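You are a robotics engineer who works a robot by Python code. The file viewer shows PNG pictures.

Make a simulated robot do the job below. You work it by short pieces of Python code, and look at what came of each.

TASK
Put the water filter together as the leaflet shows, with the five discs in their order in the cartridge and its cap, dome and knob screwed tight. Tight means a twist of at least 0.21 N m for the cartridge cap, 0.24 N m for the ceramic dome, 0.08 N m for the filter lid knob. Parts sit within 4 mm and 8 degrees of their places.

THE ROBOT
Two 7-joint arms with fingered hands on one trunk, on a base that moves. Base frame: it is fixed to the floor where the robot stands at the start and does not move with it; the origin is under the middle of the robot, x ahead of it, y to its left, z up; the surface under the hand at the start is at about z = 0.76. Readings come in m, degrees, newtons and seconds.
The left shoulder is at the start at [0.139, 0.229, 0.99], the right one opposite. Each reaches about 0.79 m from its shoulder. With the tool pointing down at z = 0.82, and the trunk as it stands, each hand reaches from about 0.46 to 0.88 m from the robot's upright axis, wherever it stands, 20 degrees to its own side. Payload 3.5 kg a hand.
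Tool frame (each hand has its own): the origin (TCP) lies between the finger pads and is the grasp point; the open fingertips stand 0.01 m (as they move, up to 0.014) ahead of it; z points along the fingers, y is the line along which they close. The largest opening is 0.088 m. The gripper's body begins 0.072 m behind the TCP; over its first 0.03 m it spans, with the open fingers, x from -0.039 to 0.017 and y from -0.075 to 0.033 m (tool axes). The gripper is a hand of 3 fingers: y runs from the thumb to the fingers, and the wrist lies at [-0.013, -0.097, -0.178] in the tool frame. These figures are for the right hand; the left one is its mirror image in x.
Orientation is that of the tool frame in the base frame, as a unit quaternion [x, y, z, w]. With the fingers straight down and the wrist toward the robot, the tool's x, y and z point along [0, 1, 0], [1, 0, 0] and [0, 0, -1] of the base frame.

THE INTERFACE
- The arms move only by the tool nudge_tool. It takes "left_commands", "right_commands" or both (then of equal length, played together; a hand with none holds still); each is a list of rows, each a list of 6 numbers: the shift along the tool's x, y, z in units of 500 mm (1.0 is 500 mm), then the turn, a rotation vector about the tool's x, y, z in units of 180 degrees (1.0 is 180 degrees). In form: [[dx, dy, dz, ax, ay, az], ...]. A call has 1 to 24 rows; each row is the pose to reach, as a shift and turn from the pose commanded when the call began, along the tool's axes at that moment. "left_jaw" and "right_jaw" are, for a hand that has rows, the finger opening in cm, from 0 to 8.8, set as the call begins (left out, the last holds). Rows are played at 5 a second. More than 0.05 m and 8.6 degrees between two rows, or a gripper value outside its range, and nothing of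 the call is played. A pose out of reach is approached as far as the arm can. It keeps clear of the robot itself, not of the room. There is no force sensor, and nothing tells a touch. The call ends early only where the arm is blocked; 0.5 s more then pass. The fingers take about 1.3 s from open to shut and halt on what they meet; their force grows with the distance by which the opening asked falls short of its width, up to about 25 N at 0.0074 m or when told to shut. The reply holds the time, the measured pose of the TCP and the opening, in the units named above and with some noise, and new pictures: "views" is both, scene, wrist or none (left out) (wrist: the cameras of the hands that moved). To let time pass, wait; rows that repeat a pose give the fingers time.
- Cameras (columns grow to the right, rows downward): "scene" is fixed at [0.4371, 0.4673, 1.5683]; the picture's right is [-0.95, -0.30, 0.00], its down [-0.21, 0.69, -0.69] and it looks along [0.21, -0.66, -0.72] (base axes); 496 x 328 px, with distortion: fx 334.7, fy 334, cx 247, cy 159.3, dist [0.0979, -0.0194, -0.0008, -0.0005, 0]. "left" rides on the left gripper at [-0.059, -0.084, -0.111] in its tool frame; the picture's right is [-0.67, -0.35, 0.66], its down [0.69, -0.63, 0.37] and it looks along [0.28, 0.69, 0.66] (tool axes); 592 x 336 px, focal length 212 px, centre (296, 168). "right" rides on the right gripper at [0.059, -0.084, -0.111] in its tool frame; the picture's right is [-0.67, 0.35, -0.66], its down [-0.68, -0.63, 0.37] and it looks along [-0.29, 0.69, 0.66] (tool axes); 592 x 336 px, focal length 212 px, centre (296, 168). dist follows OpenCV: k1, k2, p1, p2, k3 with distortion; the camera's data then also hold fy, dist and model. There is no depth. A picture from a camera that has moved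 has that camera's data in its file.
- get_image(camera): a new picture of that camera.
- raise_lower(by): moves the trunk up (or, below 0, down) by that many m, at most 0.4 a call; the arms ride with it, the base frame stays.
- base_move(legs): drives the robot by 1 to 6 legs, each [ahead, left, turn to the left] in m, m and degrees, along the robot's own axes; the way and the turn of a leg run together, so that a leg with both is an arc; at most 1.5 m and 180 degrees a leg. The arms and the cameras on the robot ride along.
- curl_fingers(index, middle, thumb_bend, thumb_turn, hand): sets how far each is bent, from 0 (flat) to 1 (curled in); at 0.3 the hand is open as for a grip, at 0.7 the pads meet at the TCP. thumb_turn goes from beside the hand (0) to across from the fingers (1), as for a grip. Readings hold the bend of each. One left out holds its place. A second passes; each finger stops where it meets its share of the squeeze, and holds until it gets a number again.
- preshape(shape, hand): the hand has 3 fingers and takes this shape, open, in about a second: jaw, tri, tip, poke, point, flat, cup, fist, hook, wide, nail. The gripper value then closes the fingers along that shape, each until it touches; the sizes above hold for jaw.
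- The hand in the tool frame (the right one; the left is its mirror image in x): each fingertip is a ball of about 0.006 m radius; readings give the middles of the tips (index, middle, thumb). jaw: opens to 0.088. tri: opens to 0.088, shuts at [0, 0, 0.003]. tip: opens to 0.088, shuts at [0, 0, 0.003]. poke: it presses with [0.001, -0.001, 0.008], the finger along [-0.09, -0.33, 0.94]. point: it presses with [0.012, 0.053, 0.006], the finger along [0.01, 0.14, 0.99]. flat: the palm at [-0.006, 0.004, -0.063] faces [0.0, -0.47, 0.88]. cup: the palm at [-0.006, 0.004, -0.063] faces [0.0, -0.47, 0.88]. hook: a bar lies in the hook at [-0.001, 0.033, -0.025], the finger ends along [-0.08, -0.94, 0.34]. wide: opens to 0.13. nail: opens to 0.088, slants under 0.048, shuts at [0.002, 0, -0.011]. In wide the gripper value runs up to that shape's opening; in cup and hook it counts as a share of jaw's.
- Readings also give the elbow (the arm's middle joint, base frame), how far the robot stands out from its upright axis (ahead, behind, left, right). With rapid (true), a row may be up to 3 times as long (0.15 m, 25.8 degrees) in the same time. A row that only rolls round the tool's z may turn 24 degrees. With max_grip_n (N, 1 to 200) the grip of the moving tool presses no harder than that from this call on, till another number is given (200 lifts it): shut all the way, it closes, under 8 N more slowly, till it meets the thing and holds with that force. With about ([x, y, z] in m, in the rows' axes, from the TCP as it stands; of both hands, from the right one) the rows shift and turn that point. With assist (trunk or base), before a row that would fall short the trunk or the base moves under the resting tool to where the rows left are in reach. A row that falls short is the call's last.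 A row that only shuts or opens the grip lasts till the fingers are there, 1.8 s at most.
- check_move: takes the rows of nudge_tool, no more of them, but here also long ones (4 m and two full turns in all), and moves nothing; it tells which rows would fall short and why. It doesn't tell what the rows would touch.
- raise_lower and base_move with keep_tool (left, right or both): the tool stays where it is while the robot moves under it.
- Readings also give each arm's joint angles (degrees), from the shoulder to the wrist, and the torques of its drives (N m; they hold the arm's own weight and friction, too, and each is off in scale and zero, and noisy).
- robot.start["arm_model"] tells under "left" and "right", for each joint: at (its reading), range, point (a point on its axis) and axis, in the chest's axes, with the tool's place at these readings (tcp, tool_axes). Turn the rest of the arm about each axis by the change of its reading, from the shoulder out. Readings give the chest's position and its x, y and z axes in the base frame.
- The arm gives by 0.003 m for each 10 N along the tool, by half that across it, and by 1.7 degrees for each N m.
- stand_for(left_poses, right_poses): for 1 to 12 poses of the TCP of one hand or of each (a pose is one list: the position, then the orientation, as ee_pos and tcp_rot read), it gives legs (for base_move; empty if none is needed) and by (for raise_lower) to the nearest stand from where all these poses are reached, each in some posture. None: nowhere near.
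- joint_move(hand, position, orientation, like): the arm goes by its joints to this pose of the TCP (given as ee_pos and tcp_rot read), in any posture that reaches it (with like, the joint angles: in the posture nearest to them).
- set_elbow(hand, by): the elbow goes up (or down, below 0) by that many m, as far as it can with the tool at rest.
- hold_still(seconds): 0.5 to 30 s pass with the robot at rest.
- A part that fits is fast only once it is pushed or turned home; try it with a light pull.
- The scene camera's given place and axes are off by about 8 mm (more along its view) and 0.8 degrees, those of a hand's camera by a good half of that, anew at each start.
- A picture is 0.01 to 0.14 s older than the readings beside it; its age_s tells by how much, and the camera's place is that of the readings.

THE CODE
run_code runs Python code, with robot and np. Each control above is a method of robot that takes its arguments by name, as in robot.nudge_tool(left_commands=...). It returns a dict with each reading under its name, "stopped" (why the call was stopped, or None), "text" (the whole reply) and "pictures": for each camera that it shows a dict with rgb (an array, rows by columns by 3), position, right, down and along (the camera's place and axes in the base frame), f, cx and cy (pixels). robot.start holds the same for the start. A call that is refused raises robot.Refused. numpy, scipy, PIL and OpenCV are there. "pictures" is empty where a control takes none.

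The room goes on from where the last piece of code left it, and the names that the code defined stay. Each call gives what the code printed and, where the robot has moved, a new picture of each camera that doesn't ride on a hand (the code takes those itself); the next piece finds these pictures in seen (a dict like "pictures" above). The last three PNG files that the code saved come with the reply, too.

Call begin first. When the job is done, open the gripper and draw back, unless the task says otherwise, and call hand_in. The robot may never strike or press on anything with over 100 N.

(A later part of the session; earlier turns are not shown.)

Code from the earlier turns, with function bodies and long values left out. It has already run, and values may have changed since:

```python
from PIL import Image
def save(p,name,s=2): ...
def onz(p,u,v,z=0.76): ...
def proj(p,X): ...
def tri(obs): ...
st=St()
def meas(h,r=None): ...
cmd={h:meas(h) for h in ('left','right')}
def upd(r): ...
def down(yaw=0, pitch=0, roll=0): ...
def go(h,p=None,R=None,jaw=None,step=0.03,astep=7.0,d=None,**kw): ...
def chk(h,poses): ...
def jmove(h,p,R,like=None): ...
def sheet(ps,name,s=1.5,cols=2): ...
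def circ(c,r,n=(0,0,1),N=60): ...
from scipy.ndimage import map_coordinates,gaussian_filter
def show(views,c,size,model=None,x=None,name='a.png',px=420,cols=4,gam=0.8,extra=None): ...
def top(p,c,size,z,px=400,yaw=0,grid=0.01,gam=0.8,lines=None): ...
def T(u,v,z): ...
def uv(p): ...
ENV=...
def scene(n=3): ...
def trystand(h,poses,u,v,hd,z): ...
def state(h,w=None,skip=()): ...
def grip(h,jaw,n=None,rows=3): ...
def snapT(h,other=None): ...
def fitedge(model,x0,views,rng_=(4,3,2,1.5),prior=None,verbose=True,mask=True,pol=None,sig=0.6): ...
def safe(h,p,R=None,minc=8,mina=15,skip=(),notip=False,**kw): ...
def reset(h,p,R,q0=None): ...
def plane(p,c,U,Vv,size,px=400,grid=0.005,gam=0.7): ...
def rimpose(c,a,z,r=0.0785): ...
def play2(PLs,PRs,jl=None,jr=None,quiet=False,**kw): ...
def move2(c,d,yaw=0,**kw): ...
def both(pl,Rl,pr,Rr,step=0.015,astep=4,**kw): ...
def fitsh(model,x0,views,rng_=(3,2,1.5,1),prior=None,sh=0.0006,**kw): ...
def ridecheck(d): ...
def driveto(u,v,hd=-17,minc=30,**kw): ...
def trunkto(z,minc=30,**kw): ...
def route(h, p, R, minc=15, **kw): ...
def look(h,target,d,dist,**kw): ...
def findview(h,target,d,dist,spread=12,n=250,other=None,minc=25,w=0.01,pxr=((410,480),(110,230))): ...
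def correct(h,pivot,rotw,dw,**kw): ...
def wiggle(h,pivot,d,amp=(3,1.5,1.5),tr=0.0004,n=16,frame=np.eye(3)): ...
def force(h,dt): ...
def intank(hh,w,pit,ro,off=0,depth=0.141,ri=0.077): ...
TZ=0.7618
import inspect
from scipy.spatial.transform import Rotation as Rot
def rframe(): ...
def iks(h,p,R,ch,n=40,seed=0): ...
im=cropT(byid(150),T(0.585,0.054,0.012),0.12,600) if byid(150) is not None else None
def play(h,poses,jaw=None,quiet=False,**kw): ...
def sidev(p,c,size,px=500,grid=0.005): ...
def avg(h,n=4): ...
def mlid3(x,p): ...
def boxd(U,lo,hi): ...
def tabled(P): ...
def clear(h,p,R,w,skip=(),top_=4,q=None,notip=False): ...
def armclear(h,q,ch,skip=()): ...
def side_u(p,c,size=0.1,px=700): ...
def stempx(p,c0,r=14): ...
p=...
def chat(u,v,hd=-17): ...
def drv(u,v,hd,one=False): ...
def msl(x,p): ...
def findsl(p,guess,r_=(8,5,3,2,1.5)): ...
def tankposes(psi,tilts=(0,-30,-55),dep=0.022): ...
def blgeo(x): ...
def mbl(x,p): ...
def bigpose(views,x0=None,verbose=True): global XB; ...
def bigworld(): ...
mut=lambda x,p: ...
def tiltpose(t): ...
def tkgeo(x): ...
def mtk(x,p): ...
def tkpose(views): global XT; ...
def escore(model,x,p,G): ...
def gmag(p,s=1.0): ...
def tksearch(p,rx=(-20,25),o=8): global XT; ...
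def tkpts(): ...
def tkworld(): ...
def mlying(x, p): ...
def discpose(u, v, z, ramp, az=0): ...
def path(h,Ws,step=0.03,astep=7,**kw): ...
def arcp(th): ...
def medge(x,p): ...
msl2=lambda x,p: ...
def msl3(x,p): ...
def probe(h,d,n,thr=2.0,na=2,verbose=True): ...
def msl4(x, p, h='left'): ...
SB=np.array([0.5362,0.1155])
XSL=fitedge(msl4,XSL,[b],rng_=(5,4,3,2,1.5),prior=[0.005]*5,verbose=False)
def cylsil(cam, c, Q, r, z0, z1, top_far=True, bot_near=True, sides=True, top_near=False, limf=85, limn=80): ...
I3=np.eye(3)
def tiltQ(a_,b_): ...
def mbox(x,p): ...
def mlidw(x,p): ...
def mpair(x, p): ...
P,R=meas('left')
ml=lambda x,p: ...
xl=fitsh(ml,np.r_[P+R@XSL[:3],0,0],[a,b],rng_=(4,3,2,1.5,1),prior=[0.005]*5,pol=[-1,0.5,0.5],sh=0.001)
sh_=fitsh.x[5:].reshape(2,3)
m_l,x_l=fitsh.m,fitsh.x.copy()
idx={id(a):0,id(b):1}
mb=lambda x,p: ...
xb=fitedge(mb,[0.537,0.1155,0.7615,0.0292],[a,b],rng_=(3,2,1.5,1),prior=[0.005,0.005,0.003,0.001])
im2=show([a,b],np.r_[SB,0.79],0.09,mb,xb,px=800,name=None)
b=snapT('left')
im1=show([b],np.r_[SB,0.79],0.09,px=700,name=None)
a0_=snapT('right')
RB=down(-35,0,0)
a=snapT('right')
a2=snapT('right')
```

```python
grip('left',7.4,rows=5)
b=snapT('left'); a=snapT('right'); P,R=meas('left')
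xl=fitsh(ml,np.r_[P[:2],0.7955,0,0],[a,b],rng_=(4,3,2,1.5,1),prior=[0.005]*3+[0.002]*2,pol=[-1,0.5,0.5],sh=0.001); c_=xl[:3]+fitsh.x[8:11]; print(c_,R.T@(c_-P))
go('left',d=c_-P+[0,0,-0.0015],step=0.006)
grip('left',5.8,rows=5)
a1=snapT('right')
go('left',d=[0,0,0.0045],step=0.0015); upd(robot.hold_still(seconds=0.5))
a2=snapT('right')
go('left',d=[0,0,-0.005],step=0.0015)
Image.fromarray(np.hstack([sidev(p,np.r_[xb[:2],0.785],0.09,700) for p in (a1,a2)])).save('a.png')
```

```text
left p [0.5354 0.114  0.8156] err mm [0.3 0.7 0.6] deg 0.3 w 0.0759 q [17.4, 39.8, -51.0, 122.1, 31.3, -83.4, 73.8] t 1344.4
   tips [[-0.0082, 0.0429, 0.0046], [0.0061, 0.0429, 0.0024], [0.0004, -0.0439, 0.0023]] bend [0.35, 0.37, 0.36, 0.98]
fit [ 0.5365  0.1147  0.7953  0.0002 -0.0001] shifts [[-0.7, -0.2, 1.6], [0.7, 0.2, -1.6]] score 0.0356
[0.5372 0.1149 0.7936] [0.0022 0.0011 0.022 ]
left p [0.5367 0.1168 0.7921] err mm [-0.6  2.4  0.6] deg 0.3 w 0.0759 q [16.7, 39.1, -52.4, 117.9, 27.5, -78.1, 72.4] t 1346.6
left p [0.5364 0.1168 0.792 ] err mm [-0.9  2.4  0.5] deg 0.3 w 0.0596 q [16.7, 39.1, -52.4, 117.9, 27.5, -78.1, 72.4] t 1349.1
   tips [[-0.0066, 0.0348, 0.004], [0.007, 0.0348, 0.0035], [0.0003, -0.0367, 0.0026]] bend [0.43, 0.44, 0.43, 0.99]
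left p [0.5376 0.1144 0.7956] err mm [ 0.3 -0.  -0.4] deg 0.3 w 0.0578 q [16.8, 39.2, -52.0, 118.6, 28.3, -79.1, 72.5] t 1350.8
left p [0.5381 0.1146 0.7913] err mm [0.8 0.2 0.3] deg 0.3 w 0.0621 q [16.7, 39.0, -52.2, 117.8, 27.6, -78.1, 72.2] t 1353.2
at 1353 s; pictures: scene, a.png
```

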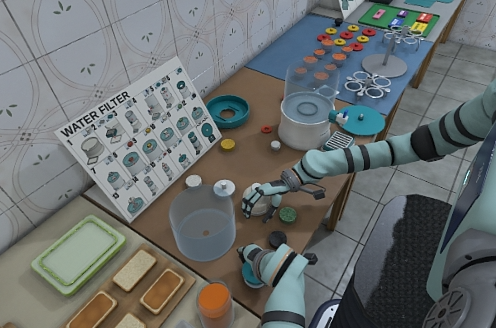

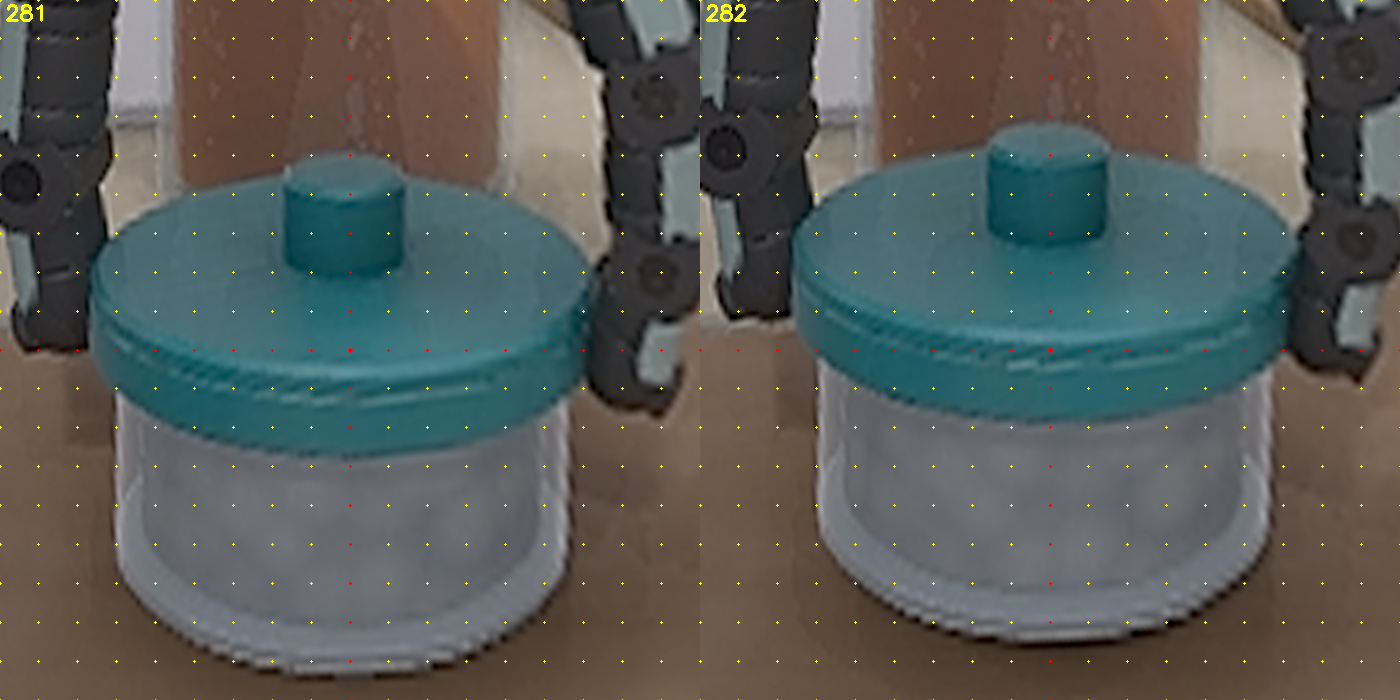

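```python
for hh,w in ((0.032,0.070),(0.029,0.070),(0.026,0.068),(0.044,0.025)):
    for pit in (0,-4,-7,-10,-13):
        res=sorted([(intank(hh,w,pit,ro),ro) for ro in range(-12,17,2)],reverse=True)
        print(hh,w,pit,res[:2])
print(uv(np.r_[ENV['lower'][1],0]))
```

```text
0.032 0.07 0 [((-4, 'flange'), -2), ((-4, 'flange'), -4)]
0.032 0.07 -4 [((4, 'flange'), -4), ((3, 'flange'), 0)]
0.032 0.07 -7 [((10, 'cam'), -2), ((9, 'flange'), 0)]
0.032 0.07 -10 [((13, 'flange'), 2), ((12, 'cam'), 0)]
0.032 0.07 -13 [((14, 'finger'), 4), ((14, 'finger'), 2)]
0.029 0.07 0 [((-7, 'flange'), -2), ((-7, 'flange'), -4)]
0.029 0.07 -4 [((2, 'cam'), -4), ((1, 'flange'), 0)]
0.029 0.07 -7 [((7, 'flange'), 0), ((7, 'cam'), -2)]
0.029 0.07 -10 [((11, 'cam'), 2), ((10, 'flange'), 4)]
0.029 0.07 -13 [((14, 'finger'), 4), ((13, 'cam'), 2)]
0.026 0.068 0 [((-7, 'flange'), -2), ((-8, 'flange'), 0)]
0.026 0.068 -4 [((0, 'cam'), -2), ((-1, 'flange'), 0)]
0.026 0.068 -7 [((6, 'cam'), 0), ((4, 'flange'), 2)]
0.026 0.068 -10 [((8, 'flange'), 4), ((8, 'cam'), 2)]
0.026 0.068 -13 [((12, 'cam'), 4), ((11, 'flange'), 6)]
0.044 0.025 0 [((2, 'flange'), -2), ((2, 'flange'), -4)]
0.044 0.025 -4 [((11, 'flange'), -4), ((11, 'flange'), -6)]
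0.044 0.025 -7 [((17, 'flange'), -4), ((17, 'flange'), -6)]
0.044 0.025 -10 [((23, 'cam'), -2), ((22, 'cam'), -4)]
0.044 0.025 -13 [((25, 'knuckle'), 0), ((25, 'cam'), -2)]
[ 0.6212 -0.2642  0.    ]
at 1353 s; pictures: none, as the robot has not moved
```

```python
grip('left',7.2,rows=4)
RG=down(-40,-10,-3)
print(clear('left',np.r_[ENV['lower'][1],0.864+0.027],RG,0.068,skip=('stand',))[:2])
Dy=np.r_[RG[:2,1],0]/np.linalg.norm(RG[:2,1])
pg=np.r_[c_[:2],TZ+0.027]-0.001*Dy
P,R=meas('left'); go('left',cmd['left'][0]+(pg-P),RG,step=0.004,astep=3)
a0_=snapT('right')
grip('left',5.3,rows=5)
a1=snapT('right')
go('left',d=[0,0,0.012],step=0.004)
def mbl2(x,p,h='left'):
    # lidded box in the tool frame: lid-top centre x[:3], world tilts x[3:5]
    P,R=p['T'][h]; c=P+R@x[:3]; Q=tiltQ(x[3],x[4]); cam=p['position']
    return cylsil(cam,c,Q,0.0323,-0.009,-0.001,sides=False,limn=65)+cylsil(cam,c,Q,0.0075,0,0.0095,bot_near=False)+cylsil(cam,c,Q,0.029,-0.033,-0.012,top_far=False,sides=p['h']!=h)
P,R=meas('left'); XG=np.r_[R.T@(np.r_[c_[:2],0.7955+0.012]-P),0,0]; ims=[]
for i in range(2):
    a=snapT('right'); b=snapT('left'); XG=fitsh(mbl2,XG,[a,b],rng_=(4,3,2,1.5,1),prior=[0.005]*5,sh=0.001); print((XG[:3]*1000).round(1),np.degrees(XG[3:]*10).round(1),st.r['left_grip_width'],st.r['left_fingertips'])
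    ims.append(sidev(a,np.r_[xb[:2],0.79],0.09,500))
    if i==0: upd(robot.hold_still(seconds=10))
Image.fromarray(np.vstack([np.hstack([sidev(a1,np.r_[xb[:2],0.79],0.09,500)]+ims),np.hstack([show([a,b],np.r_[SB,0.80],0.09,fitsh.m,fitsh.x,px=500,name=None),np.zeros((500,500,3),np.uint8)])])).save('a.png')
```

```text
left p [0.5381 0.1146 0.7913] err mm [0.8 0.2 0.3] deg 0.3 w 0.0715 q [16.7, 39.0, -52.2, 117.8, 27.6, -78.1, 72.2] t 1354.9
   tips [[-0.008, 0.0423, 0.0028], [0.0072, 0.0417, 0.0033], [-0.0005, -0.0431, 0.0032]] bend [0.37, 0.38, 0.38, 0.98]
[(9, 'lower', 'cam'), (50, 'tap', 'thumb')]
left p [0.5361 0.1164 0.7886] err mm [0.5 1.  0.1] deg 0.4 w 0.0715 q [22.8, 40.4, -52.3, 114.3, 45.7, -80.6, 66.3] t 1356.2
left p [0.536  0.1165 0.7891] err mm [0.4 1.1 0.6] deg 0.5 w 0.0551 q [22.8, 40.4, -52.3, 114.3, 45.6, -80.7, 66.4] t 1358.8
   tips [[-0.0076, 0.0326, 0.0032], [0.0077, 0.0337, 0.0029], [0.0002, -0.033, 0.0028]] bend [0.45, 0.45, 0.45, 0.99]
left p [0.5361 0.1149 0.8015] err mm [ 0.5 -0.5  1. ] deg 0.5 w 0.0548 q [23.4, 40.9, -51.6, 116.2, 47.4, -83.0, 67.5] t 1360.3
fit [ 0.0008 -0.0009 -0.0082 -0.0018  0.0079] shifts [[0.5, -0.7, -1.7], [-0.5, 0.7, 1.8]] score 0.0342
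[ 0.8 -0.9 -8.2] [-1.1  4.5] 0.055 [[-0.0072, 0.0332, 0.0029], [0.0077, 0.0337, 0.0029], [-0.0009, -0.0353, 0.0027]]
fit [-0.0021 -0.0006 -0.0096 -0.0054  0.0058] shifts [[-0.4, -3.4, 0.6], [0.3, 3.3, -0.5]] score 0.0325
[-2.1 -0.6 -9.6] [-3.1  3.3] 0.0541 [[-0.007, 0.0343, 0.0031], [0.0077, 0.0338, 0.0031], [-0.0009, -0.0355, 0.0027]]
at 1372 s; pictures: scene, a.png
```

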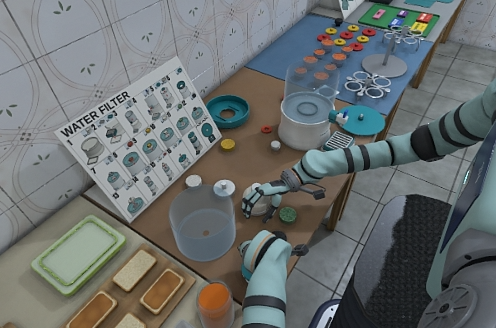

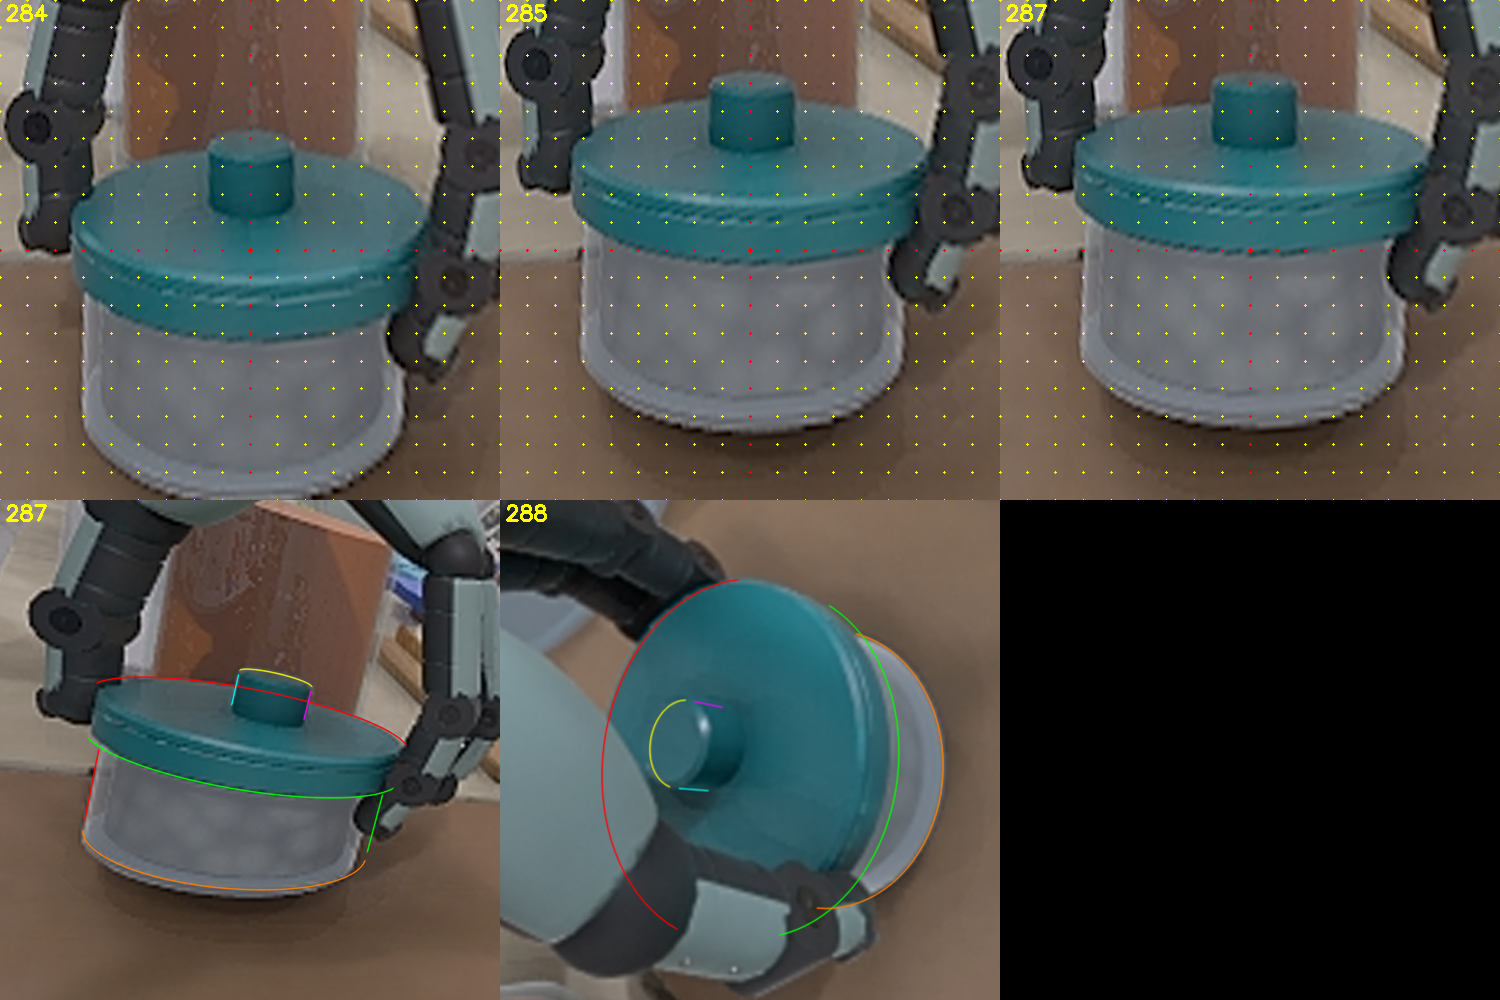

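```python
go('left',d=[0,0,-0.0125],step=0.004); grip('left',7.2,rows=4)
LT=np.array(ENV['lower'][1])
for st_ in [(0.12,-0.33,-17,1.223),(0.12,-0.33,-17,1.29),(0.10,-0.38,-17,1.29)]:
    trystand('left',[(np.r_[LT,1.055],RG),(np.r_[LT,0.891],RG)],*st_)
safe('right',cmd['right'][0]+T(-0.03,-0.08,0.10))
route('right',T(0.50,-0.04,1.07),down(60,0,0))
state('right')
```

```text
left p [0.5368 0.1148 0.7896] err mm [ 1.2 -0.6  1.6] deg 0.5 w 0.0536 q [22.7, 40.4, -52.2, 114.2, 45.6, -80.5, 66.2] t 1373.6
left p [0.5367 0.1145 0.7891] err mm [ 1.1 -0.9  1.1] deg 0.5 w 0.0696 q [22.7, 40.3, -52.2, 114.1, 45.6, -80.6, 66.2] t 1375.4
   tips [[-0.0072, 0.0412, 0.0031], [0.0072, 0.042, 0.0025], [-0.0008, -0.0434, 0.0018]] bend [0.37, 0.38, 0.39, 0.98]
(0.12, -0.33, -17, 1.223)  | ok  [  72   42  -52  101   95 -101   77] (188, 'lower') | ok  [ 55  35 -56  93  70 -84  66] (42, 'lower')
(0.12, -0.33, -17, 1.29)  | ok  [ 63  38 -54  96  84 -93  70] (197, 'lower') | ok  [ 49  29 -59  80  62 -72  56] (48, 'lower')
(0.1, -0.38, -17, 1.29)  | ok  [ 61  43 -51  93  86 -89  61] (197, 'lower') | ok  [ 47  33 -55  78  66 -69  47] (49, 'lower')
right p [ 0.518  -0.076   0.9229] err mm [-3.   1.1 -0.2] deg 0.2 w 0.0399 q [18.8, 48.6, -41.2, 111.7, 101.8, -21.0, -20.0] t 1377.3
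right p [ 0.463  -0.1827  1.0705] err mm [-3.5  1.7  0.5] deg 0.2 w 0.0399 q [55.5, 79.2, -43.8, 124.2, 125.3, -70.7, -4.2] t 1380.1
clear [(164, 'lower', 'tip'), (220, 'tap', 'tip'), (240, 'stand', 'tip'), (250, 'domek', 'tip')] arm (225, 'lower') elbow [ 0.3058 -0.3527  1.2251] chest z 1.2246
at 1380 s; pictures: scene
```

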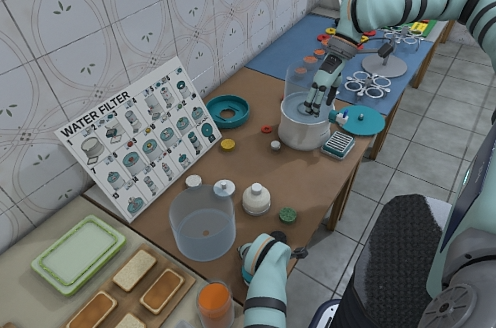

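```python
b=snapT('left'); P,R=meas('left')
mbw=lambda x,p:cylsil(p['position'],np.r_[x[:2],x[2]],I3,0.0323,-0.009,-0.001,sides=False,limn=65)+cylsil(p['position'],np.r_[x[:2],x[2]],I3,0.0075,0,0.0095,bot_near=False)
xw=fitedge(mbw,np.r_[P[:2],0.7955],[b],rng_=(5,3,2,1.5),prior=[0.01,0.01,0.001],pol=[-1,0.5,0.5]); dd=np.r_[xw[:2],TZ+0.0265]-0.001*Dy-P; print(dd)
go('left',d=dd,step=0.004)
grip('left',5.35,rows=5)
P,R=meas('left'); XG=np.r_[R.T@(xw-P),0,0]
ENV.pop('sbox',None)
p_=cmd['left'][0]
ok=path('left',[(p_+[0,0,0.02],RG),(np.r_[p_[:2],0.93]+T(0.01,-0.02,0),RG),(T(0.615,0.214,1.065),RG)],step=0.025)
if ok and st.r['left_grip_width']>0.052:
    drv(0.126,-0.33,-17.4)
    print(uv(cmd['left'][0]),st.r['left_grip_width'],st.r['left_fingertips'])
a=snapT('right'); b=snapT('left'); sheet([b,a],'a.png',2,1)
```

```text
fit [0.5399 0.1161 0.7954] [(52, 0.17)]
[0.0035 0.0018 0.    ]
left p [0.5388 0.1168 0.7888] err mm [-0.3 -0.4  0.8] deg 0.4 w 0.0696 q [23.0, 40.6, -52.0, 113.7, 46.0, -80.0, 65.7] t 1381.3
left p [0.5389 0.1169 0.7887] err mm [-0.2 -0.3  0.7] deg 0.5 w 0.0545 q [22.9, 40.6, -52.0, 113.7, 45.9, -80.0, 65.7] t 1383.4
   tips [[-0.0078, 0.0337, 0.0027], [0.007, 0.0345, 0.0036], [-0.0004, -0.0345, 0.0018]] bend [0.45, 0.45, 0.46, 1.0]
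left p [0.6506 0.0257 1.0654] err mm [-0.1  0.9  0.4] deg 0.2 w 0.0526 q [65.8, 37.8, -41.0, 103.5, 95.3, -113.8, 80.5] t 1387.4
drv None [  0.118  -0.327 -17.6  ] t 1390.8
[ 0.6127 -0.2643  1.0655] 0.0532 [[-0.0081, 0.0338, 0.0026], [0.007, 0.0332, 0.002], [0.0, -0.0338, 0.0024]]
at 1392 s; pictures: scene, a.png
```

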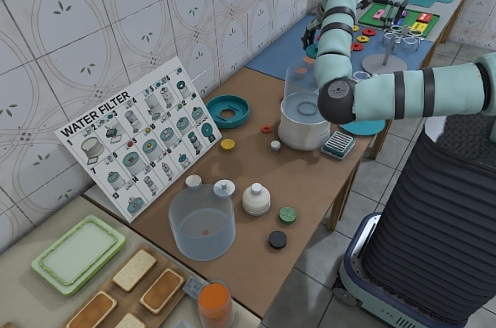

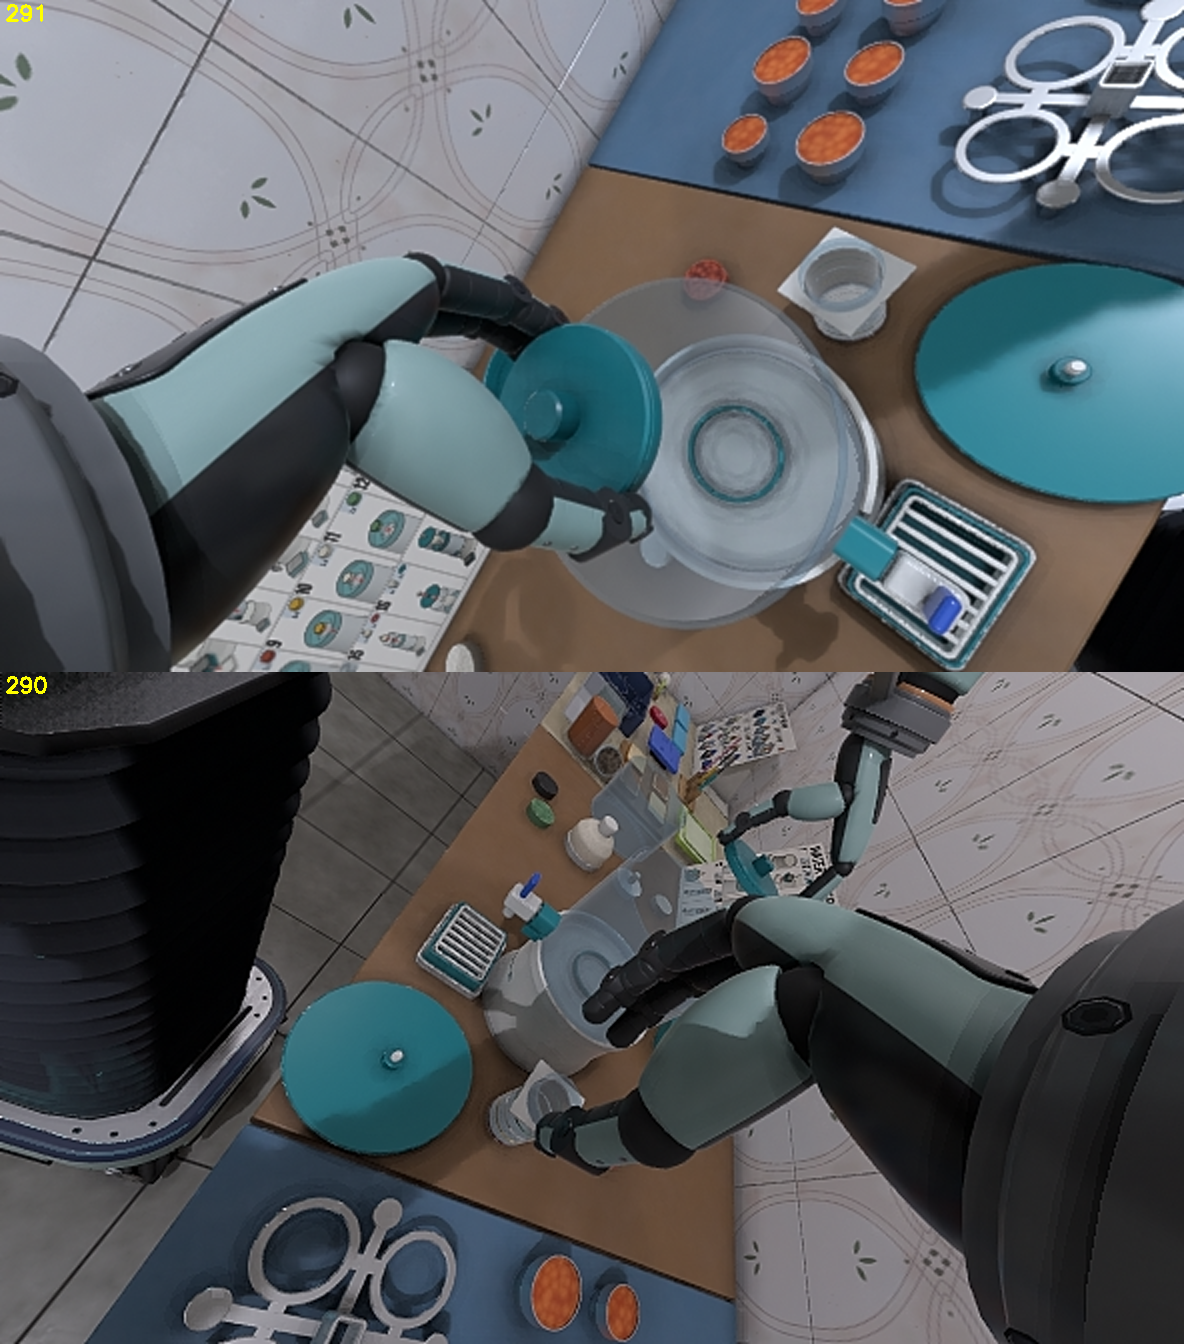

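```python
mring=lambda x,p:[circ([x[0],x[1],x[2]],0.0335),circ([x[0],x[1],x[2]+0.137],0.080,N=90)]
xr_=fitedge(mring,np.r_[LT,0.868],[b],rng_=(5,4,3,2,1.5),prior=[0.01,0.01,0.002]); print(xr_[:2]-LT)
mbl3=lambda x,p:mbl2(x,p)[:5]
best=[]; Ga,Gb=gmag(a),gmag(b)
for t1 in range(-21,22,3):
    for t2 in range(-21,22,3):
      for dx in (-0.004,-0.002,0,0.002,0.004):
        x=np.r_[XG[:3]+[dx,0,0],np.radians([t1,t2])/10]; best.append((escore(mbl3,x,b,Gb)+0.5*escore(mbl3,x,a,Ga),tuple(x)))
XG2=fitsh(mbl3,np.array(max(best)[1]),[a,b],rng_=(4,3,2,1.5,1),prior=[0.005]*5,sh=0.001,pol=[-1,0.5,0.5]); print((XG*1000)[:3].round(1),(XG2[:3]*1000).round(1),np.degrees(XG2[3:]*10).round(1))
im1=show([b,a],cmd['left'][0],0.1,fitsh.m,fitsh.x,px=600,name=None); im2=show([b],np.r_[LT,0.92],0.2,mring,xr_,px=600,name=None)
Image.fromarray(np.hstack([im1,im2])).save('a.png')
```

```text
fit [ 0.5167 -0.4351  0.8627] [(121, 0.25)]
[-0.0001 -0.0008]
fit [-0.0001 -0.0008 -0.0119 -0.014  -0.0002] shifts [[1.4, -0.9, -1.5], [-1.4, 0.9, 1.7]] score 0.0313
[-0.4  0.1 -6.8] [ -0.1  -0.8 -11.9] [-8.  -0.1]
at 1392 s; pictures: a.png
```

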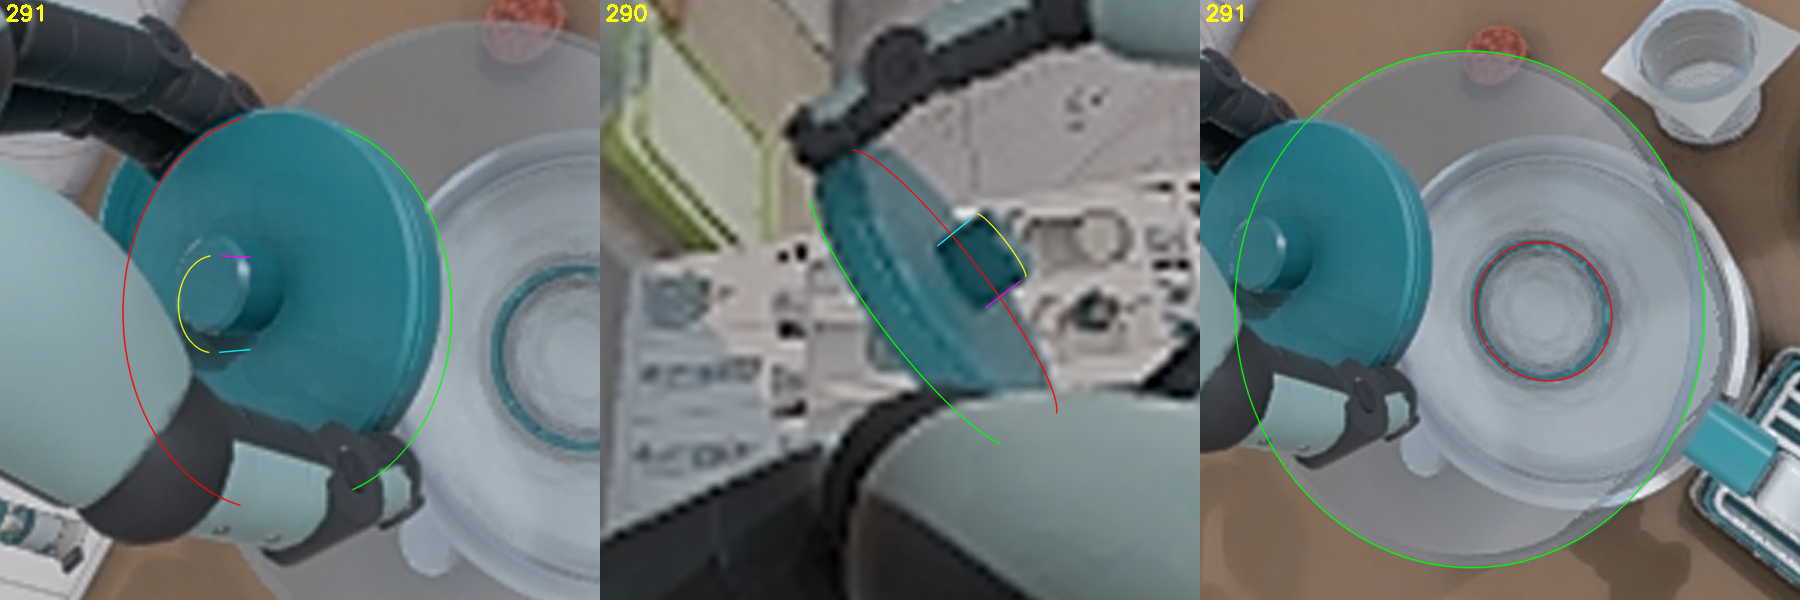

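```python
def mbl3(x,p,h='left'):
    P,R=p['T'][h]; c=P+R@x[:3]; Q=tiltQ(x[3],x[4]); cam=p['position']
    return cylsil(cam,c,Q,0.0323,-0.0085,-0.001,sides=False,limn=70)+[circ(c+Q[:,2]*0.0095,0.0075,Q[:,2],N=40)]+cylsil(cam,c,Q,0.0075,0,0.0095,top_far=False)
def tealg(p,s=0.8):
    g=np.sqrt(p['rgb']/255.); t=g@np.array([-1,0.5,0.5]); L=g.mean(2)
    f=lambda t:np.hypot(gaussian_filter(t,s,order=(0,1)),gaussian_filter(t,s,order=(1,0)))
    return np.minimum(0.03,f(t))+0.5*np.minimum(0.02,f(L))
Ga,Gb=tealg(a),tealg(b); P,R=meas('left'); best=[]
for ph in range(-36,37,3):
  for ps in (-9,-6,-3,0,3,6,9):
    Q=Rot.from_rotvec(np.radians(ph)*R[:,1]+np.radians(ps)*R[:,0]); rv=Q.as_rotvec(); n_=Q.apply([0,0,1]); t_=np.array([-n_[1],n_[0]]); t_=t_/max(1e-9,np.linalg.norm(t_))*np.arccos(n_[2])/10
    for dx in (-0.004,-0.002,0,0.002,0.004):
      for dz in (-0.002,0,0.002):
        c=R.T@(Q.apply(R@(XG[:3]-[0,0,0.003])))+[dx,0,0.003+dz]; x=np.r_[c,t_]; best.append((escore(mbl3,x,b,Gb),ph,ps,dx,dz,tuple(x)))
best.sort(reverse=True); print([b_[:5] for b_ in best[:5]])
XG2=fitsh(mbl3,np.array(best[0][5]),[b,a],rng_=(2,2,1.5,1),prior=[0.003]*5,sh=0.0015); print((XG2[:3]*1000).round(1),np.degrees(XG2[3:]*10).round(1))
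show([b,a],cmd['left'][0],0.1,fitsh.m,fitsh.x,px=800)
```

```text
[(np.float64(3.188270244986045), -12, 9, -0.002, -0.002), (np.float64(3.1425883207629903), -15, 9, -0.002, 0), (np.float64(3.1346559157149176), -6, 9, 0, -0.002), (np.float64(3.1144024582848), -9, 9, 0, -0.002), (np.float64(3.103942237433053), 0, 9, 0.002, -0.002)]
fit [-0.0005  0.0014 -0.0107 -0.0058 -0.0001] shifts [[1.4, 0.3, -0.6], [-1.4, -0.3, 1.1]] score 0.0360
[ -0.5   1.4 -10.7] [-3.3 -0.1]
at 1392 s; pictures: a.png
```

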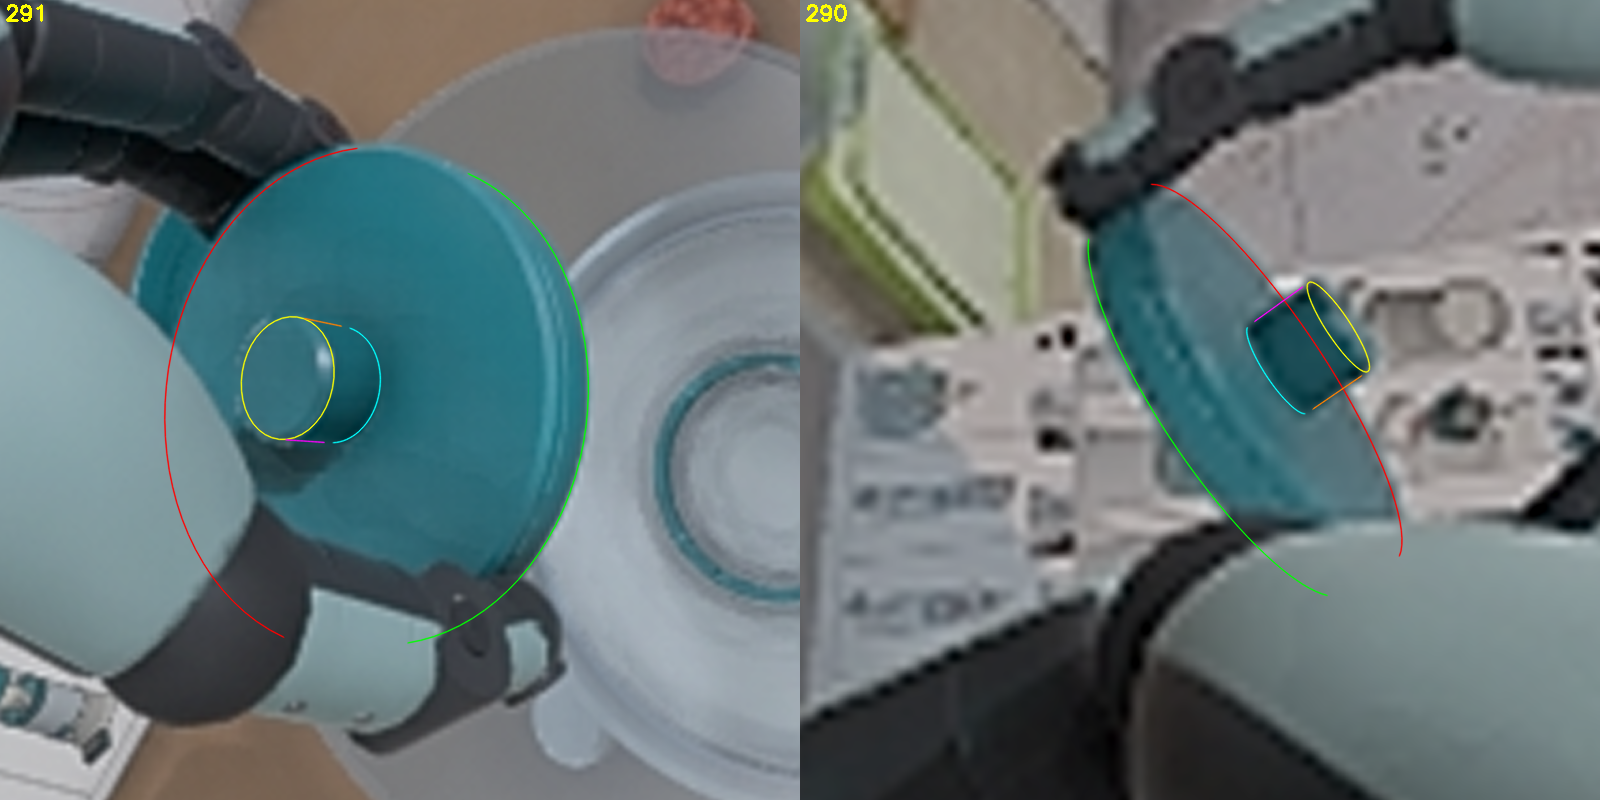

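```python
state()
p=scene()
from PIL import Image
im=Image.fromarray(p['rgb']); im.resize((1488,984),Image.LANCZOS).save('sc.png')
im.crop((140,220,280,328)).resize((1120,864),Image.LANCZOS).save('sc2.png')
import inspect
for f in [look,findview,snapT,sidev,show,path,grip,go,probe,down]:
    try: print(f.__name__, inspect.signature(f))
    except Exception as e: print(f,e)
```

```text
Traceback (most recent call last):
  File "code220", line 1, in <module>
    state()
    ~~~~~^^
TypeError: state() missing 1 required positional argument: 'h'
at 1392 s; pictures: none, as the robot has not moved
```

```python
import inspect
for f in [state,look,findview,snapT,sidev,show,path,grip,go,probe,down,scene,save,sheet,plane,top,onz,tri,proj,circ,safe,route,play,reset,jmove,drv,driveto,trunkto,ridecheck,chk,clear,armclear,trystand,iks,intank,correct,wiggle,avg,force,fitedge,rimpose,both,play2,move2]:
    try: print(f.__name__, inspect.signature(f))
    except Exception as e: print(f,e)
p=scene()
from PIL import Image
im=Image.fromarray(p['rgb']); im.resize((1488,984),Image.LANCZOS).save('sc.png')
im.crop((140,220,280,328)).resize((1120,864),Image.LANCZOS).save('sc2.png')
```

```text
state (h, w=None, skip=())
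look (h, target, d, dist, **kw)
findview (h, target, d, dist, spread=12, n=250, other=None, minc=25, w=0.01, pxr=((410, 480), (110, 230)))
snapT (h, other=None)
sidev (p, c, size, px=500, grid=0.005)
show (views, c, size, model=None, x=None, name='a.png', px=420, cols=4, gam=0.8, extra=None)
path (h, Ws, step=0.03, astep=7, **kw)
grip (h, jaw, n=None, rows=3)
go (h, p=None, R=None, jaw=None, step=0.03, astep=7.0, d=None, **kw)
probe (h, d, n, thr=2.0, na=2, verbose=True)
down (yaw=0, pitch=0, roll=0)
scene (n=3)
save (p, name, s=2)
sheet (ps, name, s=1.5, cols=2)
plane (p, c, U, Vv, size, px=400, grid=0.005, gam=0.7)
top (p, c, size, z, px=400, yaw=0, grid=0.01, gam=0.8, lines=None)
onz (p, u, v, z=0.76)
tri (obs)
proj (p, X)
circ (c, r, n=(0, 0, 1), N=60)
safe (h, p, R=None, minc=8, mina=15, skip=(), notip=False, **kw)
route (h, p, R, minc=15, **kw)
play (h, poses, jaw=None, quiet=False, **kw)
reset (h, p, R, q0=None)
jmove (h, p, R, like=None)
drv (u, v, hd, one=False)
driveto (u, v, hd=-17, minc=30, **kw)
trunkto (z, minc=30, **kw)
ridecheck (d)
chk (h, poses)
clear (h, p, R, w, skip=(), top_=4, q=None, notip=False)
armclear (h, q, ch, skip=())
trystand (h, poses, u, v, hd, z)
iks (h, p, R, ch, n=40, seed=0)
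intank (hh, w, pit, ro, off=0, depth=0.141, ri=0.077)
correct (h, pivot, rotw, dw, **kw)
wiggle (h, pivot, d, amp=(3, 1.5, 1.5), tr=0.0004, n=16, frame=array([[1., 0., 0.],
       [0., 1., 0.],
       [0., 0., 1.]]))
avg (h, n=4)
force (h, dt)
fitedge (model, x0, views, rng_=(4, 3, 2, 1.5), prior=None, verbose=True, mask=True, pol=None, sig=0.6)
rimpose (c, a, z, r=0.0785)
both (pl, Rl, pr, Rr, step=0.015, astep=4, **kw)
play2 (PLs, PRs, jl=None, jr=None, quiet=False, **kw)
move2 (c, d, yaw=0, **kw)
at 1392 s; pictures: sc.png, sc2.png
```

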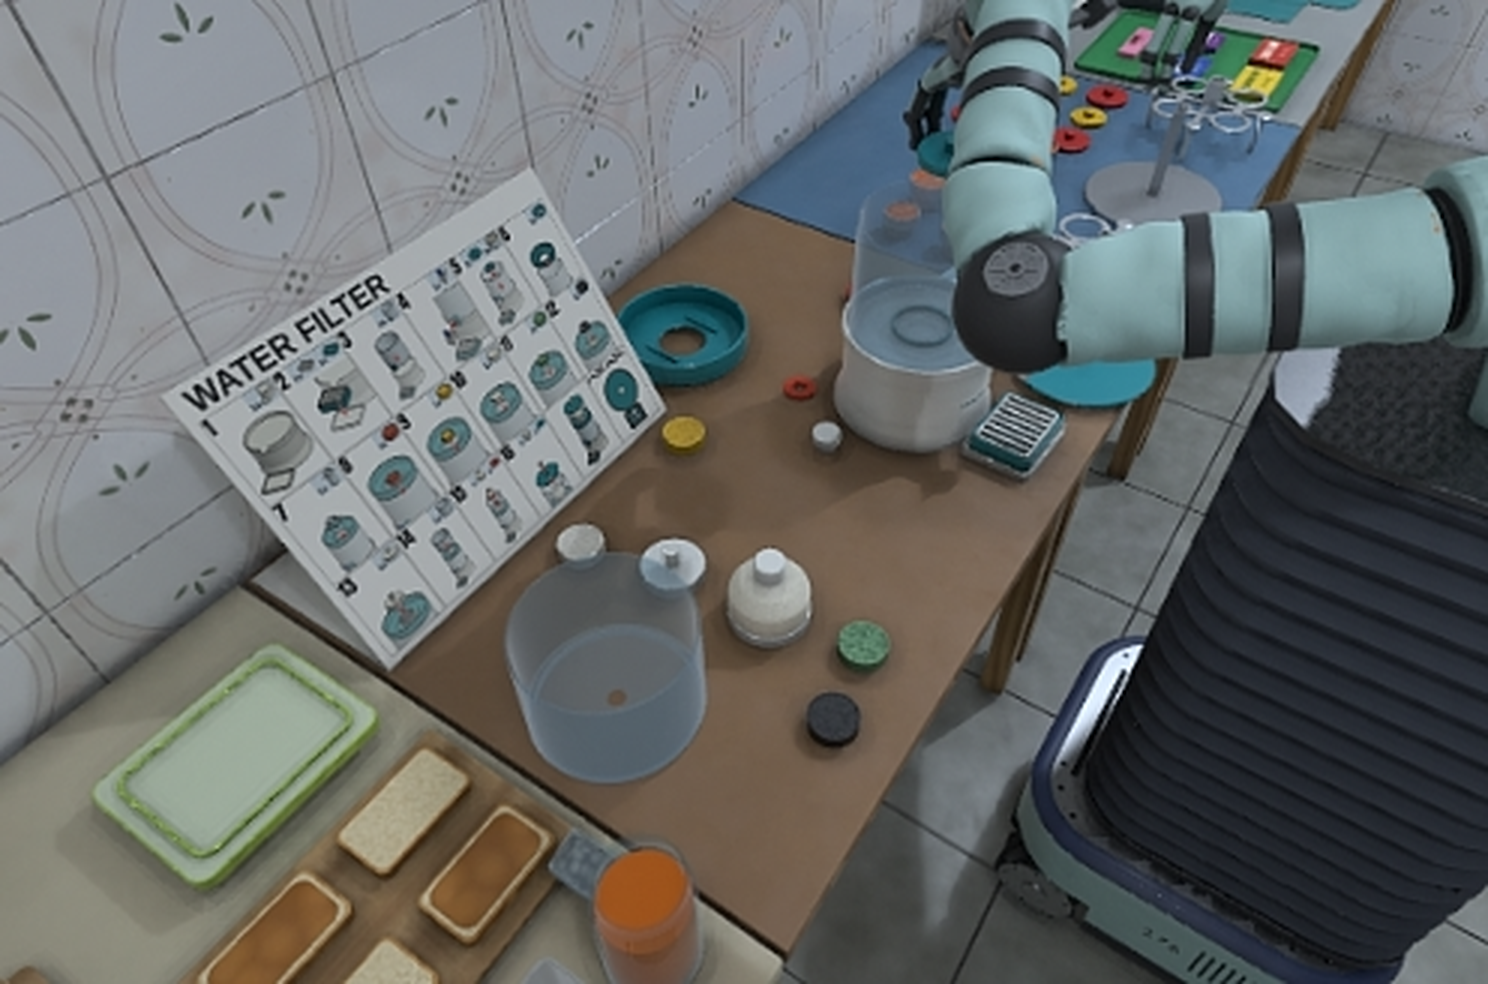

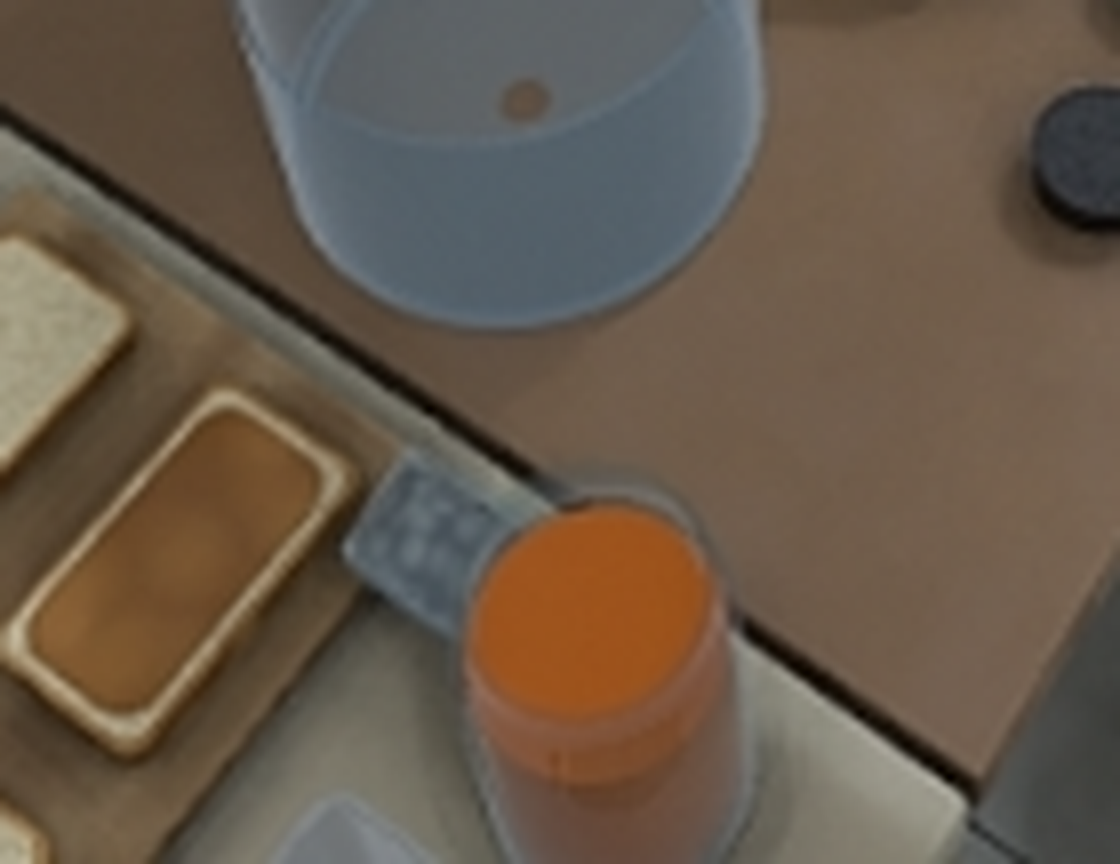

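```python
s0=robot.start['pictures']['scene']['rgb']
im0=Image.fromarray(s0)
a=im0.crop((100,200,300,328)).resize((1000,640),Image.LANCZOS); b=im.crop((100,200,300,328)).resize((1000,640),Image.LANCZOS)
W=Image.new('RGB',(1000,1280)); W.paste(a,(0,0)); W.paste(b,(0,640)); W.save('cmp.png')
for uvp in [(183.5,288),(191,277),(197,296)]:
    print(onz(p,*uvp,0.79), uv(onz(p,*uvp,0.79)))
print(st.r.keys())
print(ENV)
```

```text
[0.6853 0.2001 0.79  ] [0.5969 0.3917 0.79  ]
[0.6791 0.1719 0.79  ] [0.5992 0.3629 0.79  ]
[0.6486 0.2083 0.79  ] [0.5594 0.3888 0.79  ]
dict_keys(['stopped', 'text', 'time_s', 'left_ee_pos', 'left_tcp_rot', 'left_grip_width', 'left_shape', 'left_bend', 'left_fingertips', 'left_joint angles', 'left_joint torques', 'left_elbow', 'right_ee_pos', 'right_tcp_rot', 'right_grip_width', 'right_shape', 'right_bend', 'right_fingertips', 'right_joint angles', 'right_joint torques', 'right_elbow', 'trunk travel left (down, up)', 'robot x, y, heading', 'stands out', 'chest position', 'chest axes', 'pictures'])
{'stand': ('cyl', [0.5165, -0.434], 0.089, 0.7605, 0.873), 'lower': ('tube', [0.5168, -0.4343], 0.0785, 0.861, 1.005), 'dome': ('cyl', [0.593, -0.0915], 0.042, 0.7615, 0.815), 'cart': ('cyl', [0.4685, -0.5806], 0.045, 0.7615, 0.85), 'collar': ('tube', [0.8056, -0.4495], 0.081, 0.7615, 0.796), 'orange': ('cyl', array([0.5932, 0.2233]), 0.045, 0.7618, 0.9), 'pole': ('cyl', array([ 0.2626, -0.9523]), 0.11, 0.7605, 0.98), 'tray': ('cyl', [0.394, -0.392], 0.055, 0.7605, 0.79), 'tap': ('cyl', array([ 0.4087, -0.395 ]), 0.022, 0.86, 0.922), 'boxes': ('cyl', array([0.7652, 0.519 ]), 0.2, 0.7618, 0.9), 'biglid': ('cyl', array([ 0.3352, -0.5452]), 0.083, 0.7618, 0.772), 'boss': ('cyl', array([ 0.3352, -0.5452]), 0.009, 0.7618, 0.795), 'domek': ('cyl', [0.593, -0.0915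], 0.016, 0.7615, 0.838), 'upper': ('tube', array([0.6958, 0.0436]), 0.0785, 0.7615, 0.8775)}
at 1392 s; pictures: cmp.png
```

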